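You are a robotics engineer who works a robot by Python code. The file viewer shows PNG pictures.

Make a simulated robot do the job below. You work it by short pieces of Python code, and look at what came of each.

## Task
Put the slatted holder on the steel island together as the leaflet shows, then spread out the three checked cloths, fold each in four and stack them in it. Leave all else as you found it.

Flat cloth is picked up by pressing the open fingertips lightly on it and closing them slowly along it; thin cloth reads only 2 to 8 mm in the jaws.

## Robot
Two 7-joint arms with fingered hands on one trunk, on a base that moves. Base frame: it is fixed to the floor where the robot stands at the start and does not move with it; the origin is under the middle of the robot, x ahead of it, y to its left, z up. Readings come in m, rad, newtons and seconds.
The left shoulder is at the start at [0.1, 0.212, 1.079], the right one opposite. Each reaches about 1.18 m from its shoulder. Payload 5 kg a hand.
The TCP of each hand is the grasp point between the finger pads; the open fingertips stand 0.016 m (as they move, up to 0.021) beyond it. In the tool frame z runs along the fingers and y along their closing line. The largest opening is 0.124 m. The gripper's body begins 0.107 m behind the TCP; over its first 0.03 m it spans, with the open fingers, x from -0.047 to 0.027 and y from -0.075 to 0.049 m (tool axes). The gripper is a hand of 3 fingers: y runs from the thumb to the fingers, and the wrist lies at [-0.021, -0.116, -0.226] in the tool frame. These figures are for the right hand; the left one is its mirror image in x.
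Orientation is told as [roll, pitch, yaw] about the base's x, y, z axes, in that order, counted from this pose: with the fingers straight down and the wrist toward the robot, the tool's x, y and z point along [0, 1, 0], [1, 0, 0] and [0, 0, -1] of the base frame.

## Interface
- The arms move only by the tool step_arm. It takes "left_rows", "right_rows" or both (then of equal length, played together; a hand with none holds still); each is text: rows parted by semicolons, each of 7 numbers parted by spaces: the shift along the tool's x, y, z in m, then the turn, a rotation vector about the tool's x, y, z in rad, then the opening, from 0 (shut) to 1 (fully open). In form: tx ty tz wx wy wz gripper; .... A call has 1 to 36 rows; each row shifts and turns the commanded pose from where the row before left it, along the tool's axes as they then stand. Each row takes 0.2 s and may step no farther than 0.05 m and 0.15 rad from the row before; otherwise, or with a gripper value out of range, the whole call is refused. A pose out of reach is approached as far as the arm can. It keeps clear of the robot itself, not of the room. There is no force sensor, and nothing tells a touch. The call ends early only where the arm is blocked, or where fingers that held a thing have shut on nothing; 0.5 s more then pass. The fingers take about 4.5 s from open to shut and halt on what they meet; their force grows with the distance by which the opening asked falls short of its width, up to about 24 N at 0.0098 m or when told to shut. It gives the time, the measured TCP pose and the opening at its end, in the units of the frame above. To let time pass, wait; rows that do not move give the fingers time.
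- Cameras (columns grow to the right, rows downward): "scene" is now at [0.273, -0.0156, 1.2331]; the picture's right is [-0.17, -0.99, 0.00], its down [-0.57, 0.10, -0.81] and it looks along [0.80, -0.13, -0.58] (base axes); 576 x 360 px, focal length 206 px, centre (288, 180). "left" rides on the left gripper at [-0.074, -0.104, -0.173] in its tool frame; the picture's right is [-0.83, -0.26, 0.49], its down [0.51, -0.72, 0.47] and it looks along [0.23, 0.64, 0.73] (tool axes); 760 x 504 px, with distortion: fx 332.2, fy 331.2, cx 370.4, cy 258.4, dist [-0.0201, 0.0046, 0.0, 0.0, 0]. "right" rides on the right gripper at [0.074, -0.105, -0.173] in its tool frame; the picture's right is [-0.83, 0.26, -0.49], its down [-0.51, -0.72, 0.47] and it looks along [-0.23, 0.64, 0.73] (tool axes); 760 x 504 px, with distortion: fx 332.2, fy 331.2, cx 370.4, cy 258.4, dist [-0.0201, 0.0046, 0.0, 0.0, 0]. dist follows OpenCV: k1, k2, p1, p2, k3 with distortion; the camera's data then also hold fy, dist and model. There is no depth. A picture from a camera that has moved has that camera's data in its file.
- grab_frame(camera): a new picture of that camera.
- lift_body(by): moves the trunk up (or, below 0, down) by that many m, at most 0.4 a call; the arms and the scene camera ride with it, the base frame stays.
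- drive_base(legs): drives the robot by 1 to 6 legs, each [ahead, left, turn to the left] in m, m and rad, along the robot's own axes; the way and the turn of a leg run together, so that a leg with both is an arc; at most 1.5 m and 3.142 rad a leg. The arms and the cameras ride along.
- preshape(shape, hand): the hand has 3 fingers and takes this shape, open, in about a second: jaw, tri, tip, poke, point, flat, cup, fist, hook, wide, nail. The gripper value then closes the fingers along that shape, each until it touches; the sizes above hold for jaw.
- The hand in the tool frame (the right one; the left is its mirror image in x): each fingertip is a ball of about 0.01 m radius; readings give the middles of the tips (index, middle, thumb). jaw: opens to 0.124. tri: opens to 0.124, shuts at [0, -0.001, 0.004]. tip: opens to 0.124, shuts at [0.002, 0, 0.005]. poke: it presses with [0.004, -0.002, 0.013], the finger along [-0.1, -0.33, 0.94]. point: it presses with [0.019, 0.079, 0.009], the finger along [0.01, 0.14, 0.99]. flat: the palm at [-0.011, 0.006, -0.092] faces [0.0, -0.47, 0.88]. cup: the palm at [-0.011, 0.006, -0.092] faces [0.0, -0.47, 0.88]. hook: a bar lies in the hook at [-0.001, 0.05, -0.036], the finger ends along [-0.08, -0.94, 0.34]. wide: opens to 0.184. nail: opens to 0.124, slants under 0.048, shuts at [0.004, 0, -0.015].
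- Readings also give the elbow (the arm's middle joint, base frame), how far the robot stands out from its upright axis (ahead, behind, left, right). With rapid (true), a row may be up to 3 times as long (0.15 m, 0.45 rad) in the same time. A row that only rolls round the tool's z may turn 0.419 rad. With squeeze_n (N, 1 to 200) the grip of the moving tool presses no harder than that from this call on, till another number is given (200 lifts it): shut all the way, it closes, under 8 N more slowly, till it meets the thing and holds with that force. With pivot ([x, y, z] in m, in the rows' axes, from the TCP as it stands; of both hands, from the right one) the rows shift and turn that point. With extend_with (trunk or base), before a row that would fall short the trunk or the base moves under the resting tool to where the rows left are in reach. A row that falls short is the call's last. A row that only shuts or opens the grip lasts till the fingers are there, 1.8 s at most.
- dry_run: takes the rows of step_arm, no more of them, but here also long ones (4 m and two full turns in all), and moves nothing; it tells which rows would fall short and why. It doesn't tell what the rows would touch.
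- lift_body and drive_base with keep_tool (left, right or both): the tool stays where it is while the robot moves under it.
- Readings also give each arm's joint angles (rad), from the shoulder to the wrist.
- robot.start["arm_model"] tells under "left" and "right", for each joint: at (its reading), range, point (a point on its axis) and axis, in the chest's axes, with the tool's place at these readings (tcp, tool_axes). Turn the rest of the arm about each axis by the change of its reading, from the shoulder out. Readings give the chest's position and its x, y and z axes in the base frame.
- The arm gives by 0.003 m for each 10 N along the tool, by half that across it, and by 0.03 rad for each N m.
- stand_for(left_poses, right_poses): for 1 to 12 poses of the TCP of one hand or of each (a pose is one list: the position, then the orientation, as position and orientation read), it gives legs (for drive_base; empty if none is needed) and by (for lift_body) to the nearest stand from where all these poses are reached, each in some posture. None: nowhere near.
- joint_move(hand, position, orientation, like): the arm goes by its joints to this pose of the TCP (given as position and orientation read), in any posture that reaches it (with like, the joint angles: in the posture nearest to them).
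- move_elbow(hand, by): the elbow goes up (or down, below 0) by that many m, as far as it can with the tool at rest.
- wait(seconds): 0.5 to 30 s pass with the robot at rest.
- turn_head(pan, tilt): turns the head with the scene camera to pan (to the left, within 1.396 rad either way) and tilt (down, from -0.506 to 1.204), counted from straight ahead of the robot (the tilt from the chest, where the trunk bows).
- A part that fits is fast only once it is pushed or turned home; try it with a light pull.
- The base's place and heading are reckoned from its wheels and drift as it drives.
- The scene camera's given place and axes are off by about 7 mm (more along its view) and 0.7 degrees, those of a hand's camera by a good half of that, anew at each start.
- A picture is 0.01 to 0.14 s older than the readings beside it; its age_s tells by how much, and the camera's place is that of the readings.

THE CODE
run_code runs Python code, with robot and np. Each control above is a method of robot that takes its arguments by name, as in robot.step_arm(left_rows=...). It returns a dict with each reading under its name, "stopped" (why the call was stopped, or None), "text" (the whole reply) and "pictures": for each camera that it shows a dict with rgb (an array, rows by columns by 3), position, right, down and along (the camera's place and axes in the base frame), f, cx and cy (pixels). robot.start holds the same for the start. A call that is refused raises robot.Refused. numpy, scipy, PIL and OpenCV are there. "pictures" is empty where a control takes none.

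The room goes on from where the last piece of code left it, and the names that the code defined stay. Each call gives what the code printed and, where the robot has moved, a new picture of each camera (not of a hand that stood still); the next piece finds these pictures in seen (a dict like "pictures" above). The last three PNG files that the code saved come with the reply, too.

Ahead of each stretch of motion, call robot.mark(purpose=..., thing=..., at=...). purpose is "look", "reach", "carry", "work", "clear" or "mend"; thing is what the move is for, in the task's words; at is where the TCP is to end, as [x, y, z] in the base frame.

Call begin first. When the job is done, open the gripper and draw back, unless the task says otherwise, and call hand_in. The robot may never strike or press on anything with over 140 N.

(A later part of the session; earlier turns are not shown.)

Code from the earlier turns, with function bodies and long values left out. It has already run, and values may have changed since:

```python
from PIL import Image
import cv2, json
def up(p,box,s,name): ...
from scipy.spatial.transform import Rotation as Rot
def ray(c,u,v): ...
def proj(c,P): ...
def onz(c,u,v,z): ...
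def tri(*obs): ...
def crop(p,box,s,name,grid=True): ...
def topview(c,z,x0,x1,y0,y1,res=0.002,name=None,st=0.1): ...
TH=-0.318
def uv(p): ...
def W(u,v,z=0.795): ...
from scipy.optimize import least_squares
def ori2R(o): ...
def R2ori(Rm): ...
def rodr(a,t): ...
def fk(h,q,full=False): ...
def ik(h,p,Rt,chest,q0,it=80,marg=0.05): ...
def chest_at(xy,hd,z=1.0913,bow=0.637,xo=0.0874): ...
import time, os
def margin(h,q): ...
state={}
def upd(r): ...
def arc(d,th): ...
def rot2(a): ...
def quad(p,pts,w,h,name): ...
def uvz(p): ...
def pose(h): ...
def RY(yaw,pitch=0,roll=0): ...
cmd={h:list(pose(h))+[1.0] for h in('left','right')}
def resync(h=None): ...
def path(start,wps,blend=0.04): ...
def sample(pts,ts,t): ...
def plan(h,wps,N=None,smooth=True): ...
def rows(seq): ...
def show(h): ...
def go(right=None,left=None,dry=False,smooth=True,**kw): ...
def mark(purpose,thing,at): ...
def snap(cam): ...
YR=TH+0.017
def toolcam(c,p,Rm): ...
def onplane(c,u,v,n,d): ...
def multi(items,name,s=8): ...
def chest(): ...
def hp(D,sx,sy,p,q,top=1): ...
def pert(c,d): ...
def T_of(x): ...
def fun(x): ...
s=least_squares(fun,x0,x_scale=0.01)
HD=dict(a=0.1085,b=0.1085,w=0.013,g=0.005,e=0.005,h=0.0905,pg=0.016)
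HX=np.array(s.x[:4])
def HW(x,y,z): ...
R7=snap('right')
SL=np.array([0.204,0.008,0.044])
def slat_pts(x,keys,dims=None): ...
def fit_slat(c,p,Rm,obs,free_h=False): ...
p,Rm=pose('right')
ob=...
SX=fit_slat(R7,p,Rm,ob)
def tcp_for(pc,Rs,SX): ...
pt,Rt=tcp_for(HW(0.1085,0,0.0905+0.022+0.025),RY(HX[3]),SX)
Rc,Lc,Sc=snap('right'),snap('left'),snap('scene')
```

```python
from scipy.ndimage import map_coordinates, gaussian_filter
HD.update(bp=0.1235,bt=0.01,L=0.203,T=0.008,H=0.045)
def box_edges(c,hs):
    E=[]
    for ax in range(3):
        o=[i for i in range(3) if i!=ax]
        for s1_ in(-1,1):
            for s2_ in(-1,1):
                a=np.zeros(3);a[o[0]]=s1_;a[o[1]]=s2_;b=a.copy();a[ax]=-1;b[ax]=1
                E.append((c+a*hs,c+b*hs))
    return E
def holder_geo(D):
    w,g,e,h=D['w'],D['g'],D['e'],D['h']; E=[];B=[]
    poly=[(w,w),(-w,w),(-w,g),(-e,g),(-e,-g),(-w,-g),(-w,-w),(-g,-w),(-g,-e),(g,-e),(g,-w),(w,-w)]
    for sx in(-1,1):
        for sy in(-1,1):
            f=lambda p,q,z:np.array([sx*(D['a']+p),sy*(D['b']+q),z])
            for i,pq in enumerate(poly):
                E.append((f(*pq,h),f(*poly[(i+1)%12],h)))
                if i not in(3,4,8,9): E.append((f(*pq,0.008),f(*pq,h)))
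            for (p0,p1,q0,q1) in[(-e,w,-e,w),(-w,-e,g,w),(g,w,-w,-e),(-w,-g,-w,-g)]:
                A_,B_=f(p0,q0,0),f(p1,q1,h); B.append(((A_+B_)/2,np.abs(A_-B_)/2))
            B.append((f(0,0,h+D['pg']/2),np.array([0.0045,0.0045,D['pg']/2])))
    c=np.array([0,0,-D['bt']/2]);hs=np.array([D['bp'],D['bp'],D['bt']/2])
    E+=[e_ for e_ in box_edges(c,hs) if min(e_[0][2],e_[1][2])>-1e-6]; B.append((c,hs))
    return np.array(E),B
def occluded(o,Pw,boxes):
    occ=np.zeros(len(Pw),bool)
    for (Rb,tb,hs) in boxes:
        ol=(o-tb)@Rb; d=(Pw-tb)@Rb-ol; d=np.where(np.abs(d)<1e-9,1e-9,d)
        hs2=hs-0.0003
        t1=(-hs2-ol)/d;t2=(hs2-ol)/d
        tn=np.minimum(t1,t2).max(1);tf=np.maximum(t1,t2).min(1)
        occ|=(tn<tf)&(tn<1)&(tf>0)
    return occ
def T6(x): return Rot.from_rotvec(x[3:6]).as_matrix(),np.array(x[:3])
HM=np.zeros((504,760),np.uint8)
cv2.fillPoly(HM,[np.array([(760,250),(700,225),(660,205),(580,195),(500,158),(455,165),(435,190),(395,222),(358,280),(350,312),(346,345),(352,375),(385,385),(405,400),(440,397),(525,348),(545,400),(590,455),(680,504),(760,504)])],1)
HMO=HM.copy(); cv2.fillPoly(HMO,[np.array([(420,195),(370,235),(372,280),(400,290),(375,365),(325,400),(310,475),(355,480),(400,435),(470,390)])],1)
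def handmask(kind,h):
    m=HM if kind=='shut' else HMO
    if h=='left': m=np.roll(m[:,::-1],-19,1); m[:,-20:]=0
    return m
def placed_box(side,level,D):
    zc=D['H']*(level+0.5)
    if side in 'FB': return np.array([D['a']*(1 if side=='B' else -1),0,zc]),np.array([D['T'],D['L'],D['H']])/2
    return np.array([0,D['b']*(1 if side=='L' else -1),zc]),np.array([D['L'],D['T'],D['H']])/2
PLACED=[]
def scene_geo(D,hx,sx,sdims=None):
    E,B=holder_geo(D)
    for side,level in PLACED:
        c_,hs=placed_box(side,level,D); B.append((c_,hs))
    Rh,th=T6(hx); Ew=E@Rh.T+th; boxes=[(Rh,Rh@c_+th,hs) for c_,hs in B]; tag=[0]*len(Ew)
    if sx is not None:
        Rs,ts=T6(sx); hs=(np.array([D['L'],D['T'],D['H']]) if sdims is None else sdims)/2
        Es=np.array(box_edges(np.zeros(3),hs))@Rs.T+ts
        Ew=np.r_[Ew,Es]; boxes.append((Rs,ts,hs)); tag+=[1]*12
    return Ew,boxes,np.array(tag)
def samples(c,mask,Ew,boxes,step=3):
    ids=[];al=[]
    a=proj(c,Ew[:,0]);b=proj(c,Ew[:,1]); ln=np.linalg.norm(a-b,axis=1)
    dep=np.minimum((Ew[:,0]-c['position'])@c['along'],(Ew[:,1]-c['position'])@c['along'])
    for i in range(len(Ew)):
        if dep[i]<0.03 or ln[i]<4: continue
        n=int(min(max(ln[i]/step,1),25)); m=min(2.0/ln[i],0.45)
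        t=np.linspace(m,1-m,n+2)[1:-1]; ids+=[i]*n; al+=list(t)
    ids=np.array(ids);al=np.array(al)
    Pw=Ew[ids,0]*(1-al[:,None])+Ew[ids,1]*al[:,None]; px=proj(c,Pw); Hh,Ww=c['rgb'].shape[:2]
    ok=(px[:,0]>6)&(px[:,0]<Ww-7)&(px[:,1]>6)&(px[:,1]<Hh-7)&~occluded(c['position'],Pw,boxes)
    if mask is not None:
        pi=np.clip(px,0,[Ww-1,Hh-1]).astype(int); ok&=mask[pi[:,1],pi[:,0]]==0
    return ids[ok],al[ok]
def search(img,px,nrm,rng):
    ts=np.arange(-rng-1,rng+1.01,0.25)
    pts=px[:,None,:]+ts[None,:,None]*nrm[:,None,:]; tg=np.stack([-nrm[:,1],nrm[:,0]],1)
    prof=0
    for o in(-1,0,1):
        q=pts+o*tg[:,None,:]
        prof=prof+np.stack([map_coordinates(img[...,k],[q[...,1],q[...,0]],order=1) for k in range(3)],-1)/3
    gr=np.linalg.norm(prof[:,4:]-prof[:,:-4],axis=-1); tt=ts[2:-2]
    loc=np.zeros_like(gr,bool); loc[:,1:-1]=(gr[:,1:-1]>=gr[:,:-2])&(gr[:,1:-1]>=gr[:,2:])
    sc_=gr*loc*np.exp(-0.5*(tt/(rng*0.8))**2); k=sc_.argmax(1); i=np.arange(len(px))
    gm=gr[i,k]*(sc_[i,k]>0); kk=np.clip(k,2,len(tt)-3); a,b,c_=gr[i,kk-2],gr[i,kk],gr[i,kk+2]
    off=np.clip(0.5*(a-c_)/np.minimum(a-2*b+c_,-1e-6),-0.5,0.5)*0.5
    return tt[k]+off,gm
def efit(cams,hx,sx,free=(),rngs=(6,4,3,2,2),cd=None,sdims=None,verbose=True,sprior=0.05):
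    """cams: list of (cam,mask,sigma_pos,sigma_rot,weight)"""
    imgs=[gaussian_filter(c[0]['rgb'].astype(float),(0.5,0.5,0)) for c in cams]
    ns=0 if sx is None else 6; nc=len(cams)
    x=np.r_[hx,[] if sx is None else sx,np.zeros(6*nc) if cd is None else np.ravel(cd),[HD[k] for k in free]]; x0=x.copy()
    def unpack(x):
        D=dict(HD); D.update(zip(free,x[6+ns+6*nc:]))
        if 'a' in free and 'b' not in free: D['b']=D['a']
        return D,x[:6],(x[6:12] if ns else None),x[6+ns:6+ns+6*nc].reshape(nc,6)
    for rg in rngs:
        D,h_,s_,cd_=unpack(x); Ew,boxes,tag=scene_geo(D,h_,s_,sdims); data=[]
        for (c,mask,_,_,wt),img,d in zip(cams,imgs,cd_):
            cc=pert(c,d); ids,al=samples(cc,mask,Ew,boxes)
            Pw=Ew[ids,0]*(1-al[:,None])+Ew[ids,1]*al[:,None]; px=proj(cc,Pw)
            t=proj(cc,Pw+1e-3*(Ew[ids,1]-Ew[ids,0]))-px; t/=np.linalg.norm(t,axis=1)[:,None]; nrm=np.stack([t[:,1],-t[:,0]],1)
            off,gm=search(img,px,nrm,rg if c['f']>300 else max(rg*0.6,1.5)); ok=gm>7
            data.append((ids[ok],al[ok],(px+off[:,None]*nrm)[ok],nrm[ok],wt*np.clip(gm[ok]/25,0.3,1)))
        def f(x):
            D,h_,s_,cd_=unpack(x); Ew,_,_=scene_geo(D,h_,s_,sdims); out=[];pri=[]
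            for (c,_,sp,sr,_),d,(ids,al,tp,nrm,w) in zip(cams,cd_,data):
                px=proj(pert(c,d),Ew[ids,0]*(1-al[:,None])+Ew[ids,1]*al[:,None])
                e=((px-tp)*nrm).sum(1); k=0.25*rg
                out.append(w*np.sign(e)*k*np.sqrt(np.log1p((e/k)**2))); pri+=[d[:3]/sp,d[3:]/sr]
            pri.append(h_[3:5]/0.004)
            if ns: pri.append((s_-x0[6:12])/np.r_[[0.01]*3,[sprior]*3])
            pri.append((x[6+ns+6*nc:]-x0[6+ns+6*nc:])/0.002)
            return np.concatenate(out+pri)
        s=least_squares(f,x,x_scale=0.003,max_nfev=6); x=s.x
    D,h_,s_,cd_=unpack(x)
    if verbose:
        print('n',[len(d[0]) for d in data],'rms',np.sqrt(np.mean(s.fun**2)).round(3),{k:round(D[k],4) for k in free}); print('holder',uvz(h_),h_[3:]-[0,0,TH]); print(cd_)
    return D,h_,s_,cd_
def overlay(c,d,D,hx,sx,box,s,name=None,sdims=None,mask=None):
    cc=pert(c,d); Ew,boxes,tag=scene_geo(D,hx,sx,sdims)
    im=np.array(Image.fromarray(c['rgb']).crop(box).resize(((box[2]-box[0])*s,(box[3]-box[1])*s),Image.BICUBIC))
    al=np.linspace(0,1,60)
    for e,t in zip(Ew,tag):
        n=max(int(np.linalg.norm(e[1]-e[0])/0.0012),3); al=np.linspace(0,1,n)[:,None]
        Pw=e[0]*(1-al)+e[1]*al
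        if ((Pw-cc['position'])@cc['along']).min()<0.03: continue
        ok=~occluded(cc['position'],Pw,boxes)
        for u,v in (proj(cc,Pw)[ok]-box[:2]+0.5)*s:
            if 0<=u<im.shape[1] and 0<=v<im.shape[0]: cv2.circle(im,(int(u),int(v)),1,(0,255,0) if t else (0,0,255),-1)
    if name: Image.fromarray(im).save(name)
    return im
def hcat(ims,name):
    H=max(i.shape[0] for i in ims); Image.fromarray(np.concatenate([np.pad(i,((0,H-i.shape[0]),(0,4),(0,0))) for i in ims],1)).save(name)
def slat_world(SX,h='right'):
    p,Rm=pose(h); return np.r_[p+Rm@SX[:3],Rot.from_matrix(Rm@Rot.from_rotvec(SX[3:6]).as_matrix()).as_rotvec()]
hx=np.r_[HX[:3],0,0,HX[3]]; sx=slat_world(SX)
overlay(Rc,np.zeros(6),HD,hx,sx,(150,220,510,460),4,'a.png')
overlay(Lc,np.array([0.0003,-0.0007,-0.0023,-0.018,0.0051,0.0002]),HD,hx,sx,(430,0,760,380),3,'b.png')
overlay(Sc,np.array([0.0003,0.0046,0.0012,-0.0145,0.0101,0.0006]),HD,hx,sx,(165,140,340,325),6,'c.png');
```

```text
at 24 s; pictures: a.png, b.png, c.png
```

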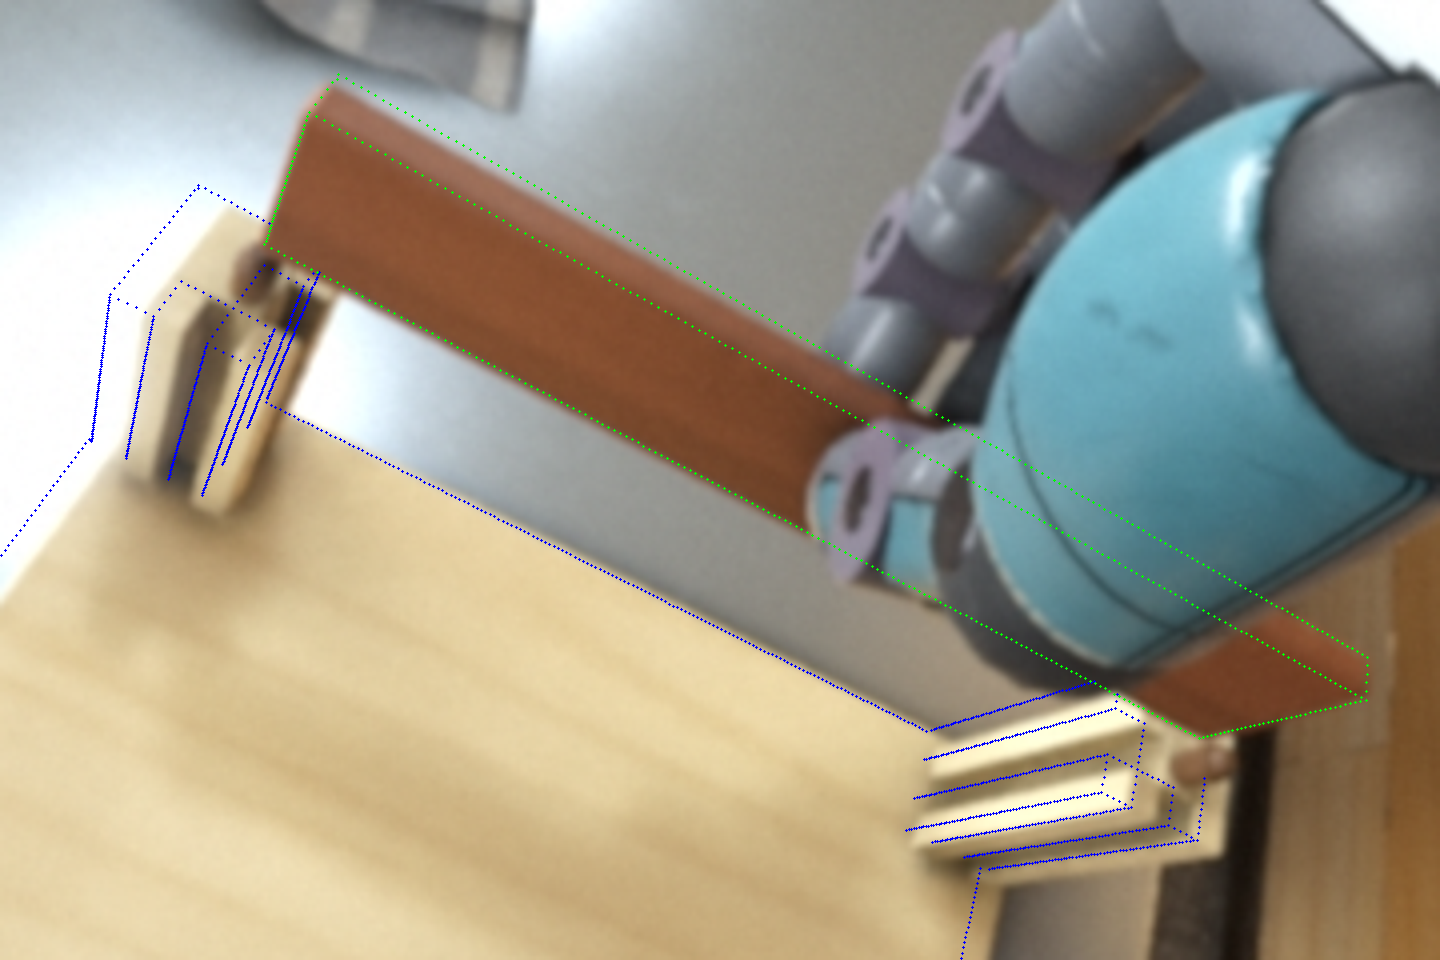

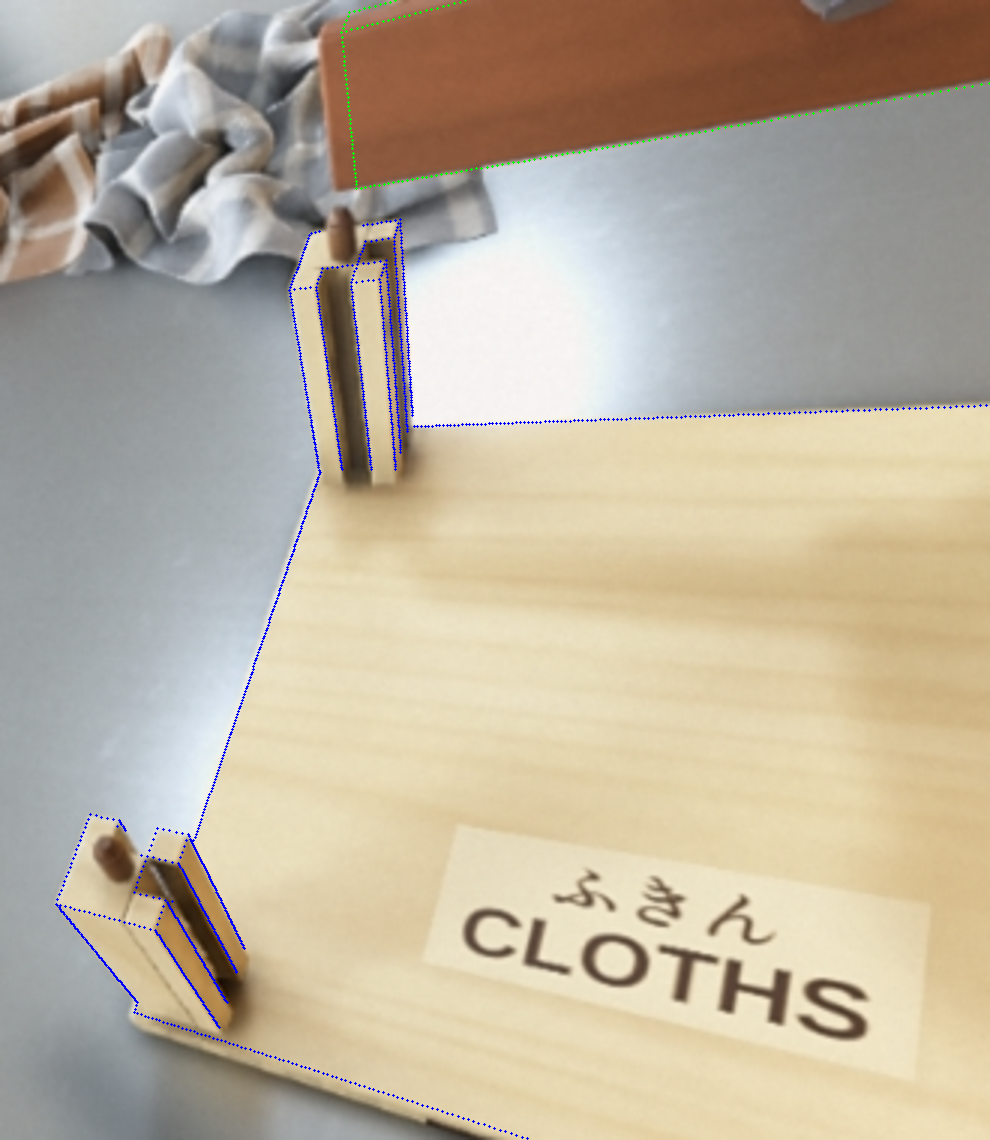

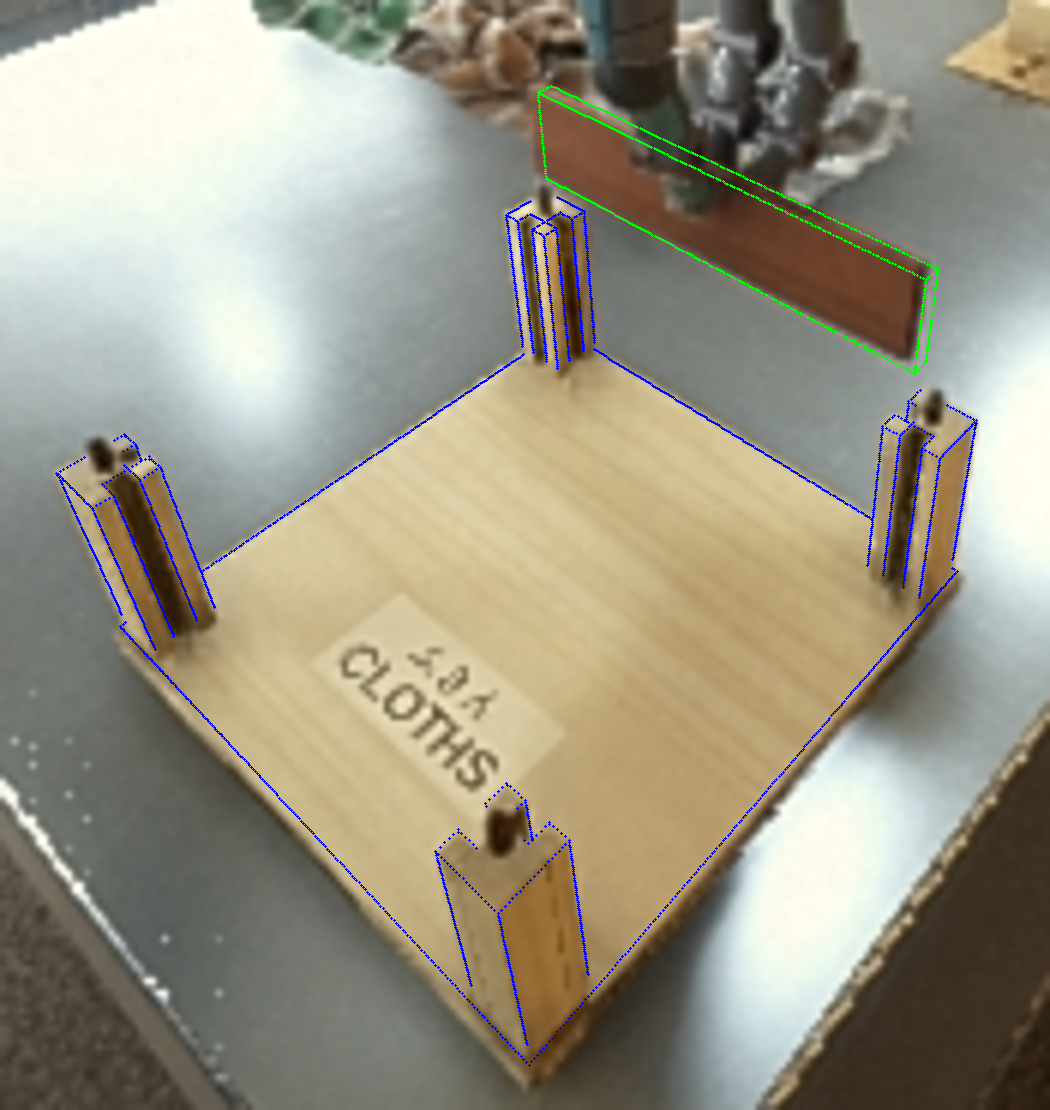

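```python
BEV=0.0015
def bevel_shift(cc,sx,dims,eid,Pw,nrm):
    Rs,ts=T6(sx); hs=dims/2; E=np.array(box_edges(np.zeros(3),hs)); out=np.zeros(len(Pw))
    for j,(i,P) in enumerate(zip(eid,Pw)):
        ax=i//4; o=[k for k in range(3) if k!=ax]; n1=np.zeros(3);n2=np.zeros(3); n1[o[0]]=np.sign(E[i,0,o[0]]); n2[o[1]]=np.sign(E[i,0,o[1]])
        n1=Rs@n1;n2=Rs@n2; v=cc['position']-P
        if v@n1>0 and v@n2>0: n=(n1+n2)/1.4142
        else:
            n=np.cross(v,Rs[:,ax]); n/=np.linalg.norm(n); n*=np.sign(n@(n1+n2))
        out[j]=(proj(cc,P+BEV*(n-n1-n2))-proj(cc,P))[0]@nrm[j]
    return out
def efit(cams,hx,sx,free=(),rngs=(6,4,3,2,2),cd=None,sdims=None,verbose=True,sprior=0.05):
    imgs=[gaussian_filter(c[0]['rgb'].astype(float),(0.5,0.5,0)) for c in cams]
    ns=0 if sx is None else 6; nc=len(cams)
    x=np.r_[hx,[] if sx is None else sx,np.zeros(6*nc) if cd is None else np.ravel(cd),[HD[k] for k in free]]; x0=x.copy()
    def unpack(x):
        D=dict(HD); D.update(zip(free,x[6+ns+6*nc:]))
        if 'a' in free and 'b' not in free: D['b']=D['a']
        return D,x[:6],(x[6:12] if ns else None),x[6+ns:6+ns+6*nc].reshape(nc,6)
    for rg in rngs:
        D,h_,s_,cd_=unpack(x); Ew,boxes,tag=scene_geo(D,h_,s_,sdims); data=[]; n0=int((tag==0).sum())
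        for (c,mask,_,_,wt),img,d in zip(cams,imgs,cd_):
            cc=pert(c,d); ids,al=samples(cc,mask,Ew,boxes)
            Pw=Ew[ids,0]*(1-al[:,None])+Ew[ids,1]*al[:,None]; px=proj(cc,Pw)
            t=proj(cc,Pw+1e-3*(Ew[ids,1]-Ew[ids,0]))-px; t/=np.linalg.norm(t,axis=1)[:,None]; nrm=np.stack([t[:,1],-t[:,0]],1)
            bs=np.zeros(len(ids)); m=ids>=n0
            if m.any(): bs[m]=bevel_shift(cc,s_,np.array([D['L'],D['T'],D['H']]) if sdims is None else sdims,ids[m]-n0,Pw[m],nrm[m])
            off,gm=search(img,px+bs[:,None]*nrm,nrm,rg if c['f']>300 else max(rg*0.6,1.5)); ok=gm>7
            data.append((ids[ok],al[ok],(px+off[:,None]*nrm)[ok],nrm[ok],wt*np.clip(gm[ok]/25,0.3,1)))
        def f(x):
            D,h_,s_,cd_=unpack(x); Ew,_,_=scene_geo(D,h_,s_,sdims); out=[];pri=[]
            for (c,_,sp,sr,_),d,(ids,al,tp,nrm,w) in zip(cams,cd_,data):
                px=proj(pert(c,d),Ew[ids,0]*(1-al[:,None])+Ew[ids,1]*al[:,None])
                e=((px-tp)*nrm).sum(1); k=0.25*rg
                out.append(w*np.sign(e)*k*np.sqrt(np.log1p((e/k)**2))); pri+=[d[:3]/sp,d[3:]/sr]
            pri.append(h_[3:5]/0.01)
            if ns: pri.append((s_[:3]-x0[6:9])/0.01); pri.append((Rot.from_rotvec(s_[3:])*Rot.from_rotvec(x0[9:12]).inv()).as_rotvec()/sprior)
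            pri.append((x[6+ns+6*nc:]-x0[6+ns+6*nc:])/0.002)
            return np.concatenate(out+pri)
        s=least_squares(f,x,x_scale=0.003,max_nfev=8); x=s.x
    D,h_,s_,cd_=unpack(x)
    if verbose:
        print('n',[len(d[0]) for d in data],'rms',np.sqrt(np.mean(s.fun**2)).round(3),{k:round(float(D[k]),4) for k in free}); print('holder',uvz(h_),h_[3:]-[0,0,TH]); print(cd_)
    return D,h_,s_,cd_
def rel(hx,sx):
    Rh,th=T6(hx);Rs,ts=T6(sx); pc=Rh.T@(ts-th); Rr=Rh.T@Rs
    print('slat in holder: centre',pc,'ori',R2ori(Rr))
    return pc,Rr
def pnp_holder(c,obs,hx):
    def f(x):
        Rh,th=T6(x); return np.r_[(proj(c,np.array([hp(HD,*o[:5]) for o in obs])@Rh.T+th)-np.array([o[5:] for o in obs])).ravel(),x[3:5]/0.005,(x[:3]-hx[:3])/0.01,(x[5]-hx[5])/0.02]
    s=least_squares(f,hx,x_scale=0.01); print('pnp',uvz(s.x),s.x[3:]-[0,0,TH],np.abs(s.fun).max()); return s.x
def move_cd(c,d,h_old,h_new):
    """camera correction so that it sees the holder at h_new as it saw it at h_old"""
    cc=pert(c,d); Ro,to=T6(h_old);Rn,tn=T6(h_new); Rd=Rn@Ro.T
    return np.r_[Rd@(cc['position']-to)+tn-c['position'],(Rot.from_matrix(Rd)*Rot.from_rotvec(d[3:])).as_rotvec()]
hx2=pnp_holder(Rc,[(1,1,'w','w',1,207,271),(1,1,'-w','w',1,185.3,297),(1,1,'-w','-w',0,204.5,348),(1,-1,'-w','w',1,454.5,433),(1,-1,'-w','-w',0,378,431)],hx)
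cd0=np.array([np.zeros(6),move_cd(Lc,np.array([0.0003,-0.0007,-0.0023,-0.018,0.0051,0.0002]),hx,hx2),move_cd(Sc,np.array([0.0003,0.0046,0.0012,-0.0145,0.0101,0.0006]),hx,hx2)])
SM=np.zeros((360,576),np.uint8); SM[:178,266:312]=1
LM=handmask('open','left').copy(); LM[:12,690:]=1
cams=[(Rc,handmask('shut','right'),1e-5,1e-5,1.0),(Lc,LM,0.01,0.02,1.0),(Sc,SM,0.01,0.02,1.0)]
t0=time.time()
D,h_,s_,cd_=efit(cams,hx2,sx,free=('w','g','e','h','bp','L','T','H'),cd=cd0); print(time.time()-t0)
rel(h_,s_)
overlay(Rc,cd_[0],D,h_,s_,(150,220,510,460),4,'a.png')
overlay(Lc,cd_[1],D,h_,s_,(430,0,760,380),3,'b.png')
overlay(Sc,cd_[2],D,h_,s_,(165,140,340,325),6,'c.png');
```

```text
pnp [0.1737 0.191  0.8051] [ 0.0001 -0.0001  0.0106] 1.0566539870118845
n [364, 379, 317] rms 0.329 {'w': 0.0129, 'g': 0.0047, 'e': 0.0051, 'h': 0.0923, 'bp': 0.1256, 'L': 0.2046, 'T': 0.0075, 'H': 0.0454}
holder [0.1732 0.1911 0.8039] [-0.0042  0.0035  0.0089]
[[ 0.      0.      0.      0.     -0.      0.    ]
 [-0.0013 -0.0037 -0.0034 -0.0203  0.0036 -0.0062]
 [-0.0013  0.001  -0.0008 -0.0134  0.01   -0.0027]]
1.3953499794006348
slat in holder: centre [0.1095 0.006  0.138 ] ori [0.0062 0.0174 0.0066]
at 24 s; pictures: a.png, b.png, c.png
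```

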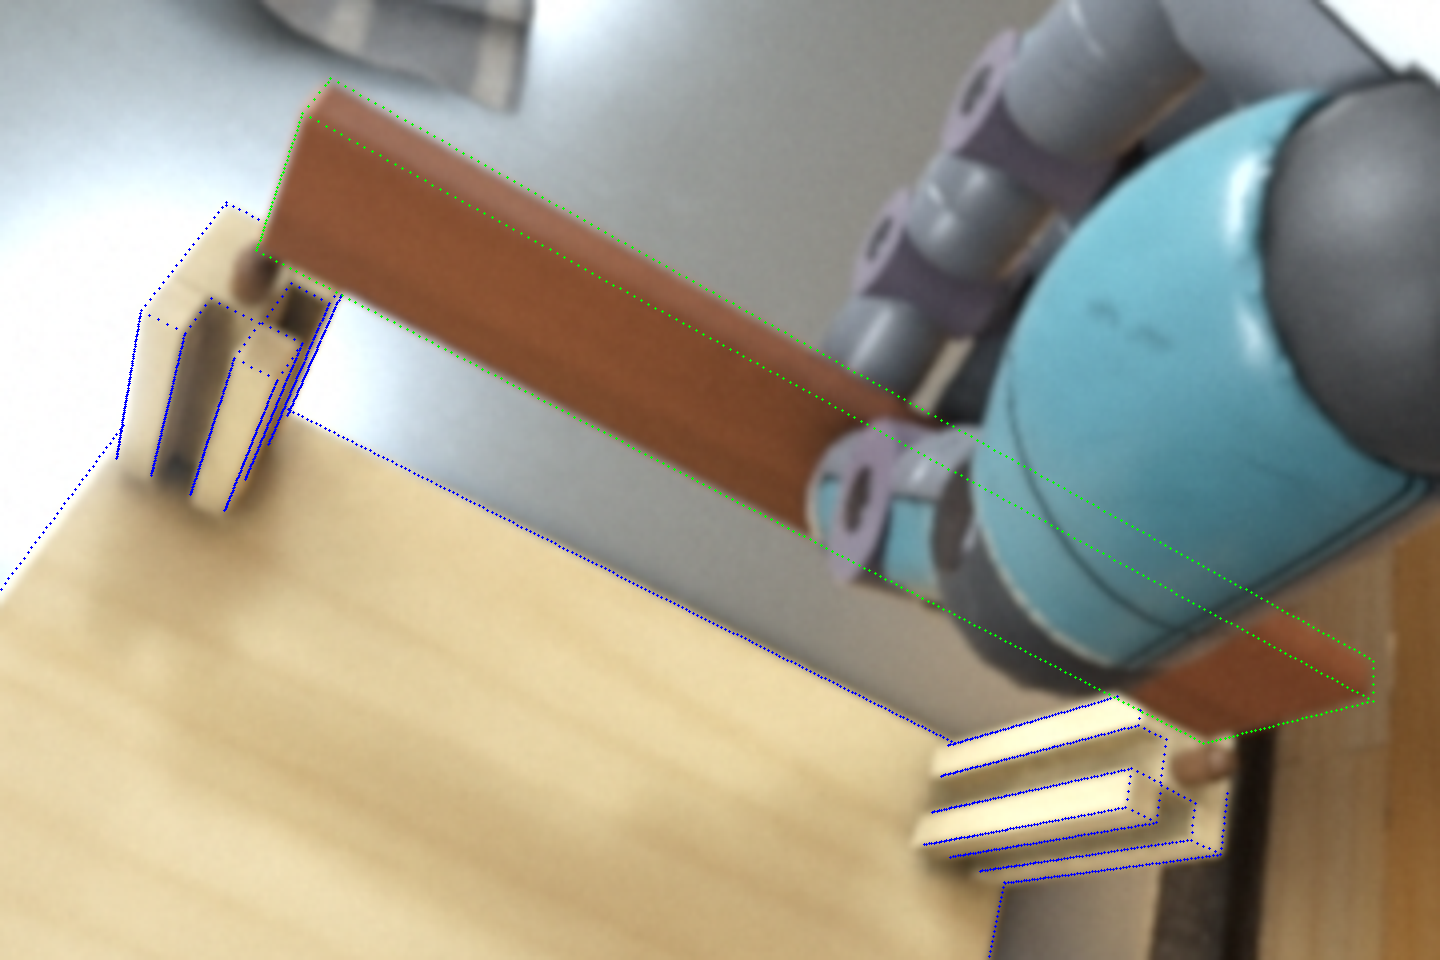

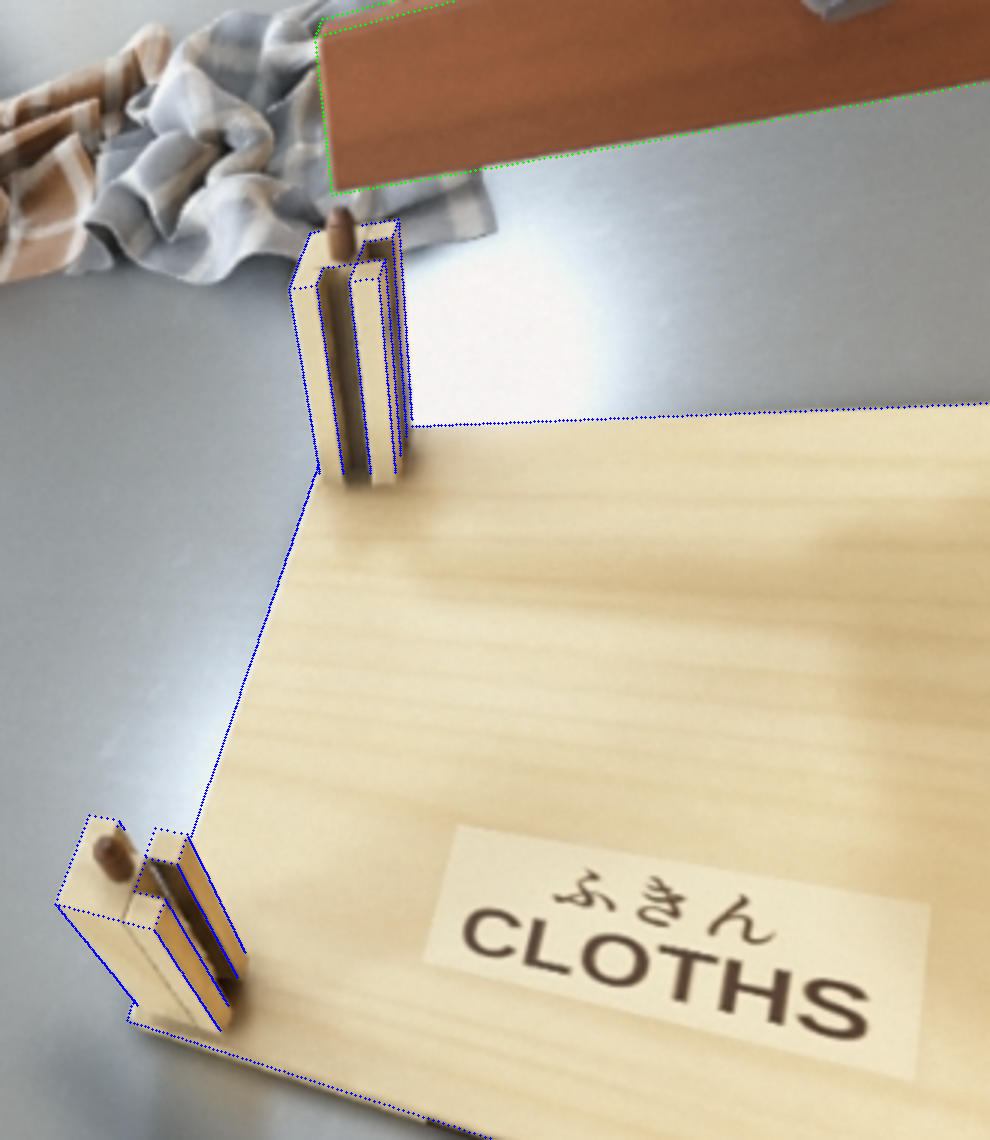

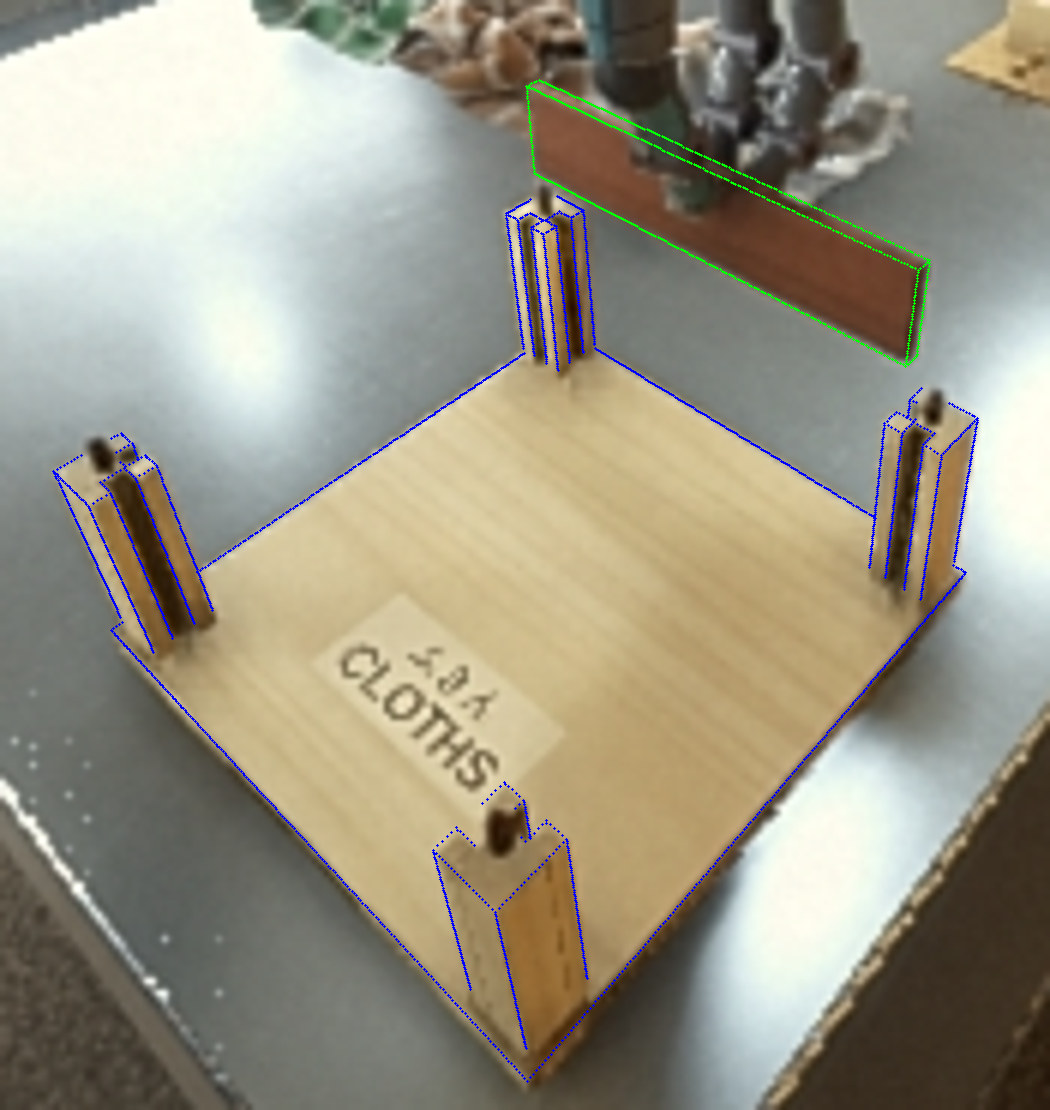

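```python
HD.update({k:float(D[k]) for k in('w','g','e','h','bp','L','T','H')})
_hg=holder_geo
def holder_geo(D):
    E,B=_hg(D)
    return (E if USEBASE else E[:-4]),B
USEBASE=False
D,h_,s_,cd_=efit(cams,h_,s_,free=('w','g','e','h','L','T','H'),cd=cd_,rngs=(3,2,2)); rel(h_,s_)
HD.update({k:float(D[k]) for k in('w','g','e','h','L','T','H')})
def in_tool(sx,h='right'):
    p,Rm=pose(h); Rs,ts=T6(sx); return np.r_[Rm.T@(ts-p),Rot.from_matrix(Rm.T@Rs).as_rotvec()]
SX=in_tool(s_); print(SX); HXf=h_.copy(); CD=cd_.copy()
def aim(pc_h,ori_h,h='right',hx=None):
    """commanded tool pose that brings the held part's centre to pc_h / ori_h in holder axes, given the present cmd-measured offset"""
    Rh,th=T6(HXf if hx is None else hx)
    pt,Rt=tcp_for(Rh@np.array(pc_h)+th,Rh@ori2R(ori_h),SX)
    p,Rm=pose(h)
    return dict(p=cmd[h][0]+pt-p,R=Rt@Rm.T@cmd[h][1])
zc=HD['h']+HD['H']/2
r=go(right=[dict(**aim([HD['a'],0,zc+0.018],[0,0,0]),v=0.006),dict(**aim([HD['a'],0,zc+0.003],[0,0,0]),v=0.008)],smooth=False)
def measure(rngs=(4,3,2,2),sm=None,lm=None,use=('right','left','scene'),free=()):
    global Rc,Lc,Sc,HXf,SX,CD,cams,s_
    Rc,Lc,Sc=snap('right'),snap('left'),snap('scene')
    cams=[(Rc,handmask('shut','right'),1e-5,1e-5,1.0),(Lc,LM if lm is None else lm,0.01,0.02,1.0*('left' in use)+1e-6),(Sc,handmask_in(Sc,CD[2]) if sm is None else sm,0.01,0.02,1.0)]
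    cams[1]=(Lc,cams[1][1]|handmask_in(Lc,CD[1]),)+cams[1][2:]
    D,h_,s_,cd_=efit(cams,HXf,slat_world(SX),cd=CD,rngs=rngs,free=free)
    HXf=h_;CD=cd_; SX=in_tool(s_); print('SX',SX); pc,Rr=rel(h_,s_)
    for e_ in(1,-1): print(' bottom end',pc+Rr@np.array([e_*HD['L']/2,0,HD['H']/2]))
    return pc,Rr
def handmask_in(c,d,h='right'):
    p,Rm=pose(h); cc=pert(c,d); m=np.zeros(c['rgb'].shape[:2],np.uint8)
    for P,rad in [((0,-0.012,0.002),0.016),((0.008,0.012,0.0),0.014),((-0.016,0.012,0),0.014),((0,-0.027,-0.025),0.02),((-0.004,0.035,-0.025),0.03),((0,-0.04,-0.05),0.028),((-0.004,0.04,-0.055),0.033),((0,-0.01,-0.1),0.06),((-0.01,-0.06,-0.16),0.06),((-0.02,-0.116,-0.226),0.08),((0.074,-0.105,-0.173),0.025)]:
        Pw=p+Rm@np.array(P); dep=(Pw-cc['position'])@cc['along']
        if dep>0.05:
            u,v=proj(cc,Pw)[0]
            if abs(u)<3000 and abs(v)<3000: cv2.circle(m,(int(u),int(v)),int(c['f']*rad/dep*1.1),1,-1)
    return m
pc,Rr=measure()
hcat([overlay(Rc,CD[0],HD,HXf,s_,(175,235,265,335),8),overlay(Rc,CD[0],HD,HXf,s_,(400,365,500,450),8)],'a.png')
overlay(Lc,CD[1],HD,HXf,s_,(510,20,610,120),8,'b.png');
```

```text
n [320, 324, 226] rms 0.321 {'w': 0.0129, 'g': 0.0047, 'e': 0.0051, 'h': 0.0923, 'L': 0.2052, 'T': 0.0065, 'H': 0.0455}
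holder [0.1732 0.1911 0.8039] [-0.0047  0.0026  0.0089]
[[ 0.      0.      0.      0.     -0.      0.    ]
 [-0.001  -0.004  -0.0023 -0.0213  0.0067 -0.0046]
 [-0.0006  0.0006 -0.0005 -0.0121  0.0118 -0.0024]]
slat in holder: centre [0.1094 0.0058 0.1382] ori [0.0041 0.0395 0.0055]
[-0.0011  0.0024  0.0246  0.0374 -0.0098  0.0049]
right t 26.1 p [ 0.9592 -0.1065  0.9466] uv [0.2778 0.193 ] ori [ 0.004 -0.04  -0.298] open 0.0097 err [ 0.0006  0.     -0.0005] aerr [ 0.0013 -0.0017  0.0035] q [2.594, 0.475, -1.792, 2.042, -1.799, 1.84, -0.873]
n [338, 327, 229] rms 0.311 {}
holder [0.1738 0.1912 0.8039] [-0.0073  0.0024  0.007 ]
[[-0.      0.      0.      0.     -0.      0.    ]
 [ 0.0001 -0.0032 -0.0021 -0.0232  0.008  -0.0061]
 [ 0.0004  0.0014  0.0005 -0.013   0.0138 -0.0047]]
SX [-0.0012  0.0027  0.0252  0.0384 -0.0101  0.0074]
slat in holder: centre [ 0.1076 -0.0008  0.1177] ori [ 0.0017 -0.0029  0.0056]
 bottom end [0.1071 0.1018 0.0952]
 bottom end [ 0.1082 -0.1034  0.0948]
at 26 s; pictures: scene, right, a.png, b.png
```

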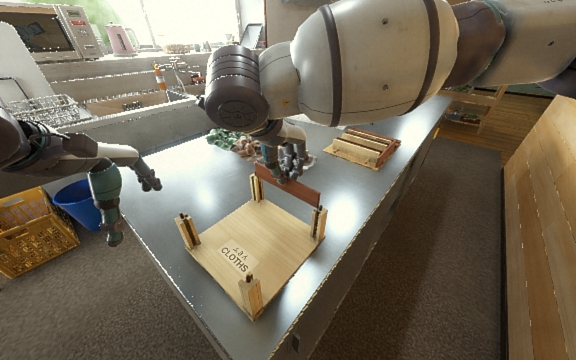

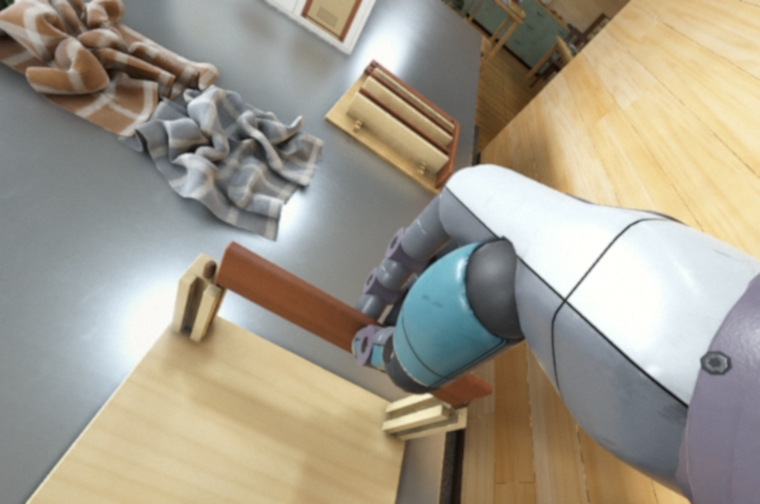

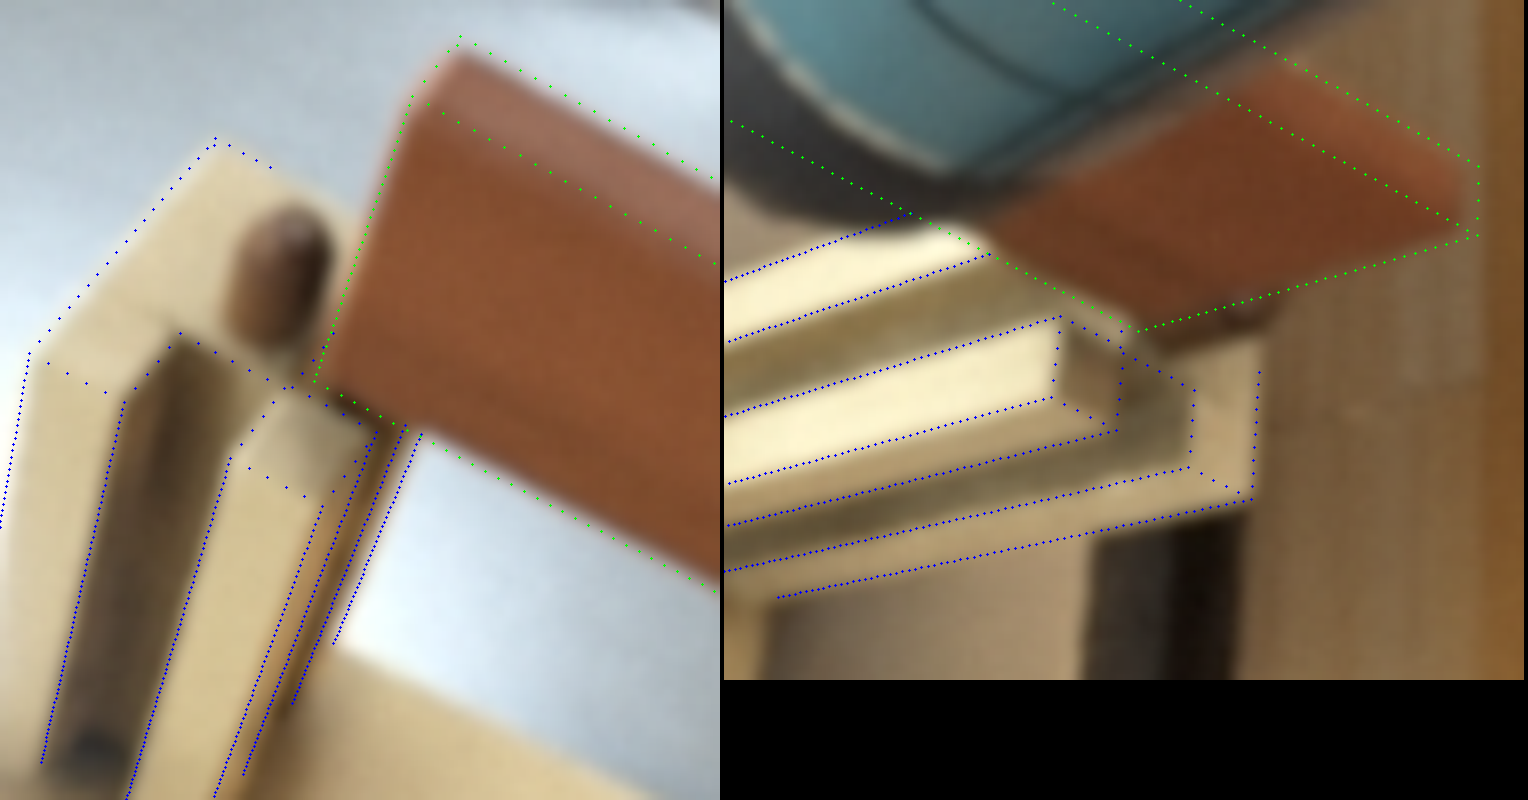

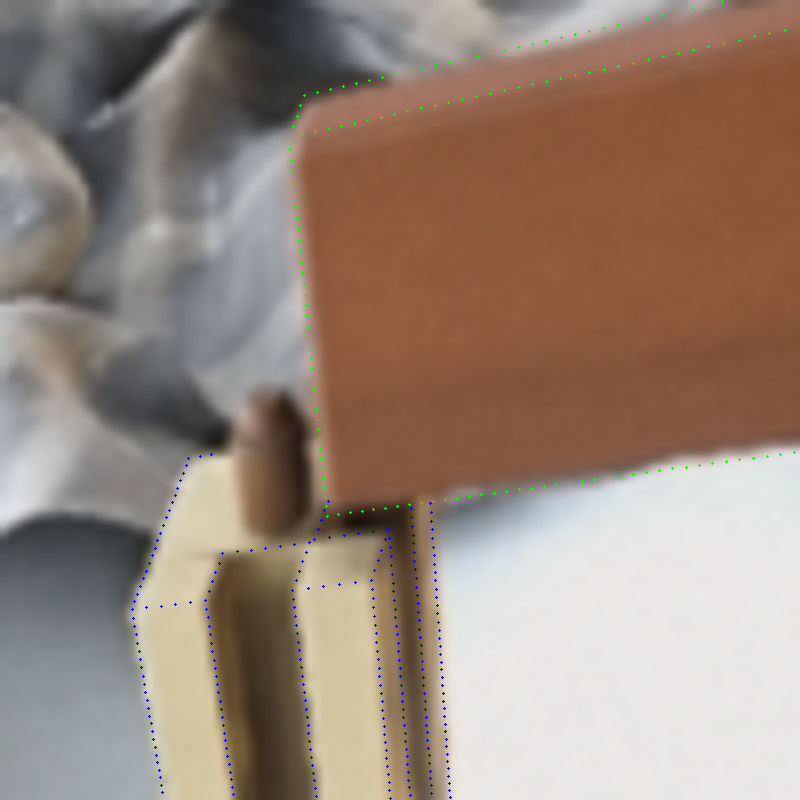

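```python
mark("work","dark slat",HW(0.1085,0,0.048))
r=go(right=[dict(**aim([0.1078,0,zc+0.0015],[0,0,0]),n=1),dict(**aim([0.1078,0,zc-0.009],[0,0,0]),n=3)],smooth=False)
pc,Rr=measure()
hcat([overlay(Rc,CD[0],HD,HXf,s_,(175,235,265,335),8),overlay(Rc,CD[0],HD,HXf,s_,(400,365,500,450),8)],'a.png')
overlay(Lc,CD[1],HD,HXf,s_,(510,20,610,120),8,'b.png');
```

```text
right t 27.3 p [ 0.9602 -0.1062  0.935 ] uv [0.2786 0.1936] ori [-0.002 -0.033 -0.307] open 0.0097 err [ 0.0011 -0.0003 -0.0003] aerr [-0.0016  0.0035 -0.    ] q [2.578, 0.471, -1.799, 2.037, -1.805, 1.836, -0.862]
n [326, 323, 220] rms 0.311 {}
holder [0.1737 0.1915 0.8042] [-0.0078  0.0041  0.0065]
[[-0.      0.      0.      0.     -0.      0.    ]
 [ 0.0003 -0.0031 -0.0016 -0.0219  0.009  -0.0066]
 [ 0.0003  0.0021  0.0009 -0.0134  0.014  -0.0051]]
SX [-0.001   0.0025  0.0248  0.0364 -0.0064  0.0039]
slat in holder: centre [ 0.108  -0.0005  0.1064] ori [-0.0001  0.0006  0.0004]
 bottom end [0.1079 0.1021 0.0837]
 bottom end [ 0.108  -0.1031  0.0837]
at 27 s; pictures: scene, right, a.png, b.png
```

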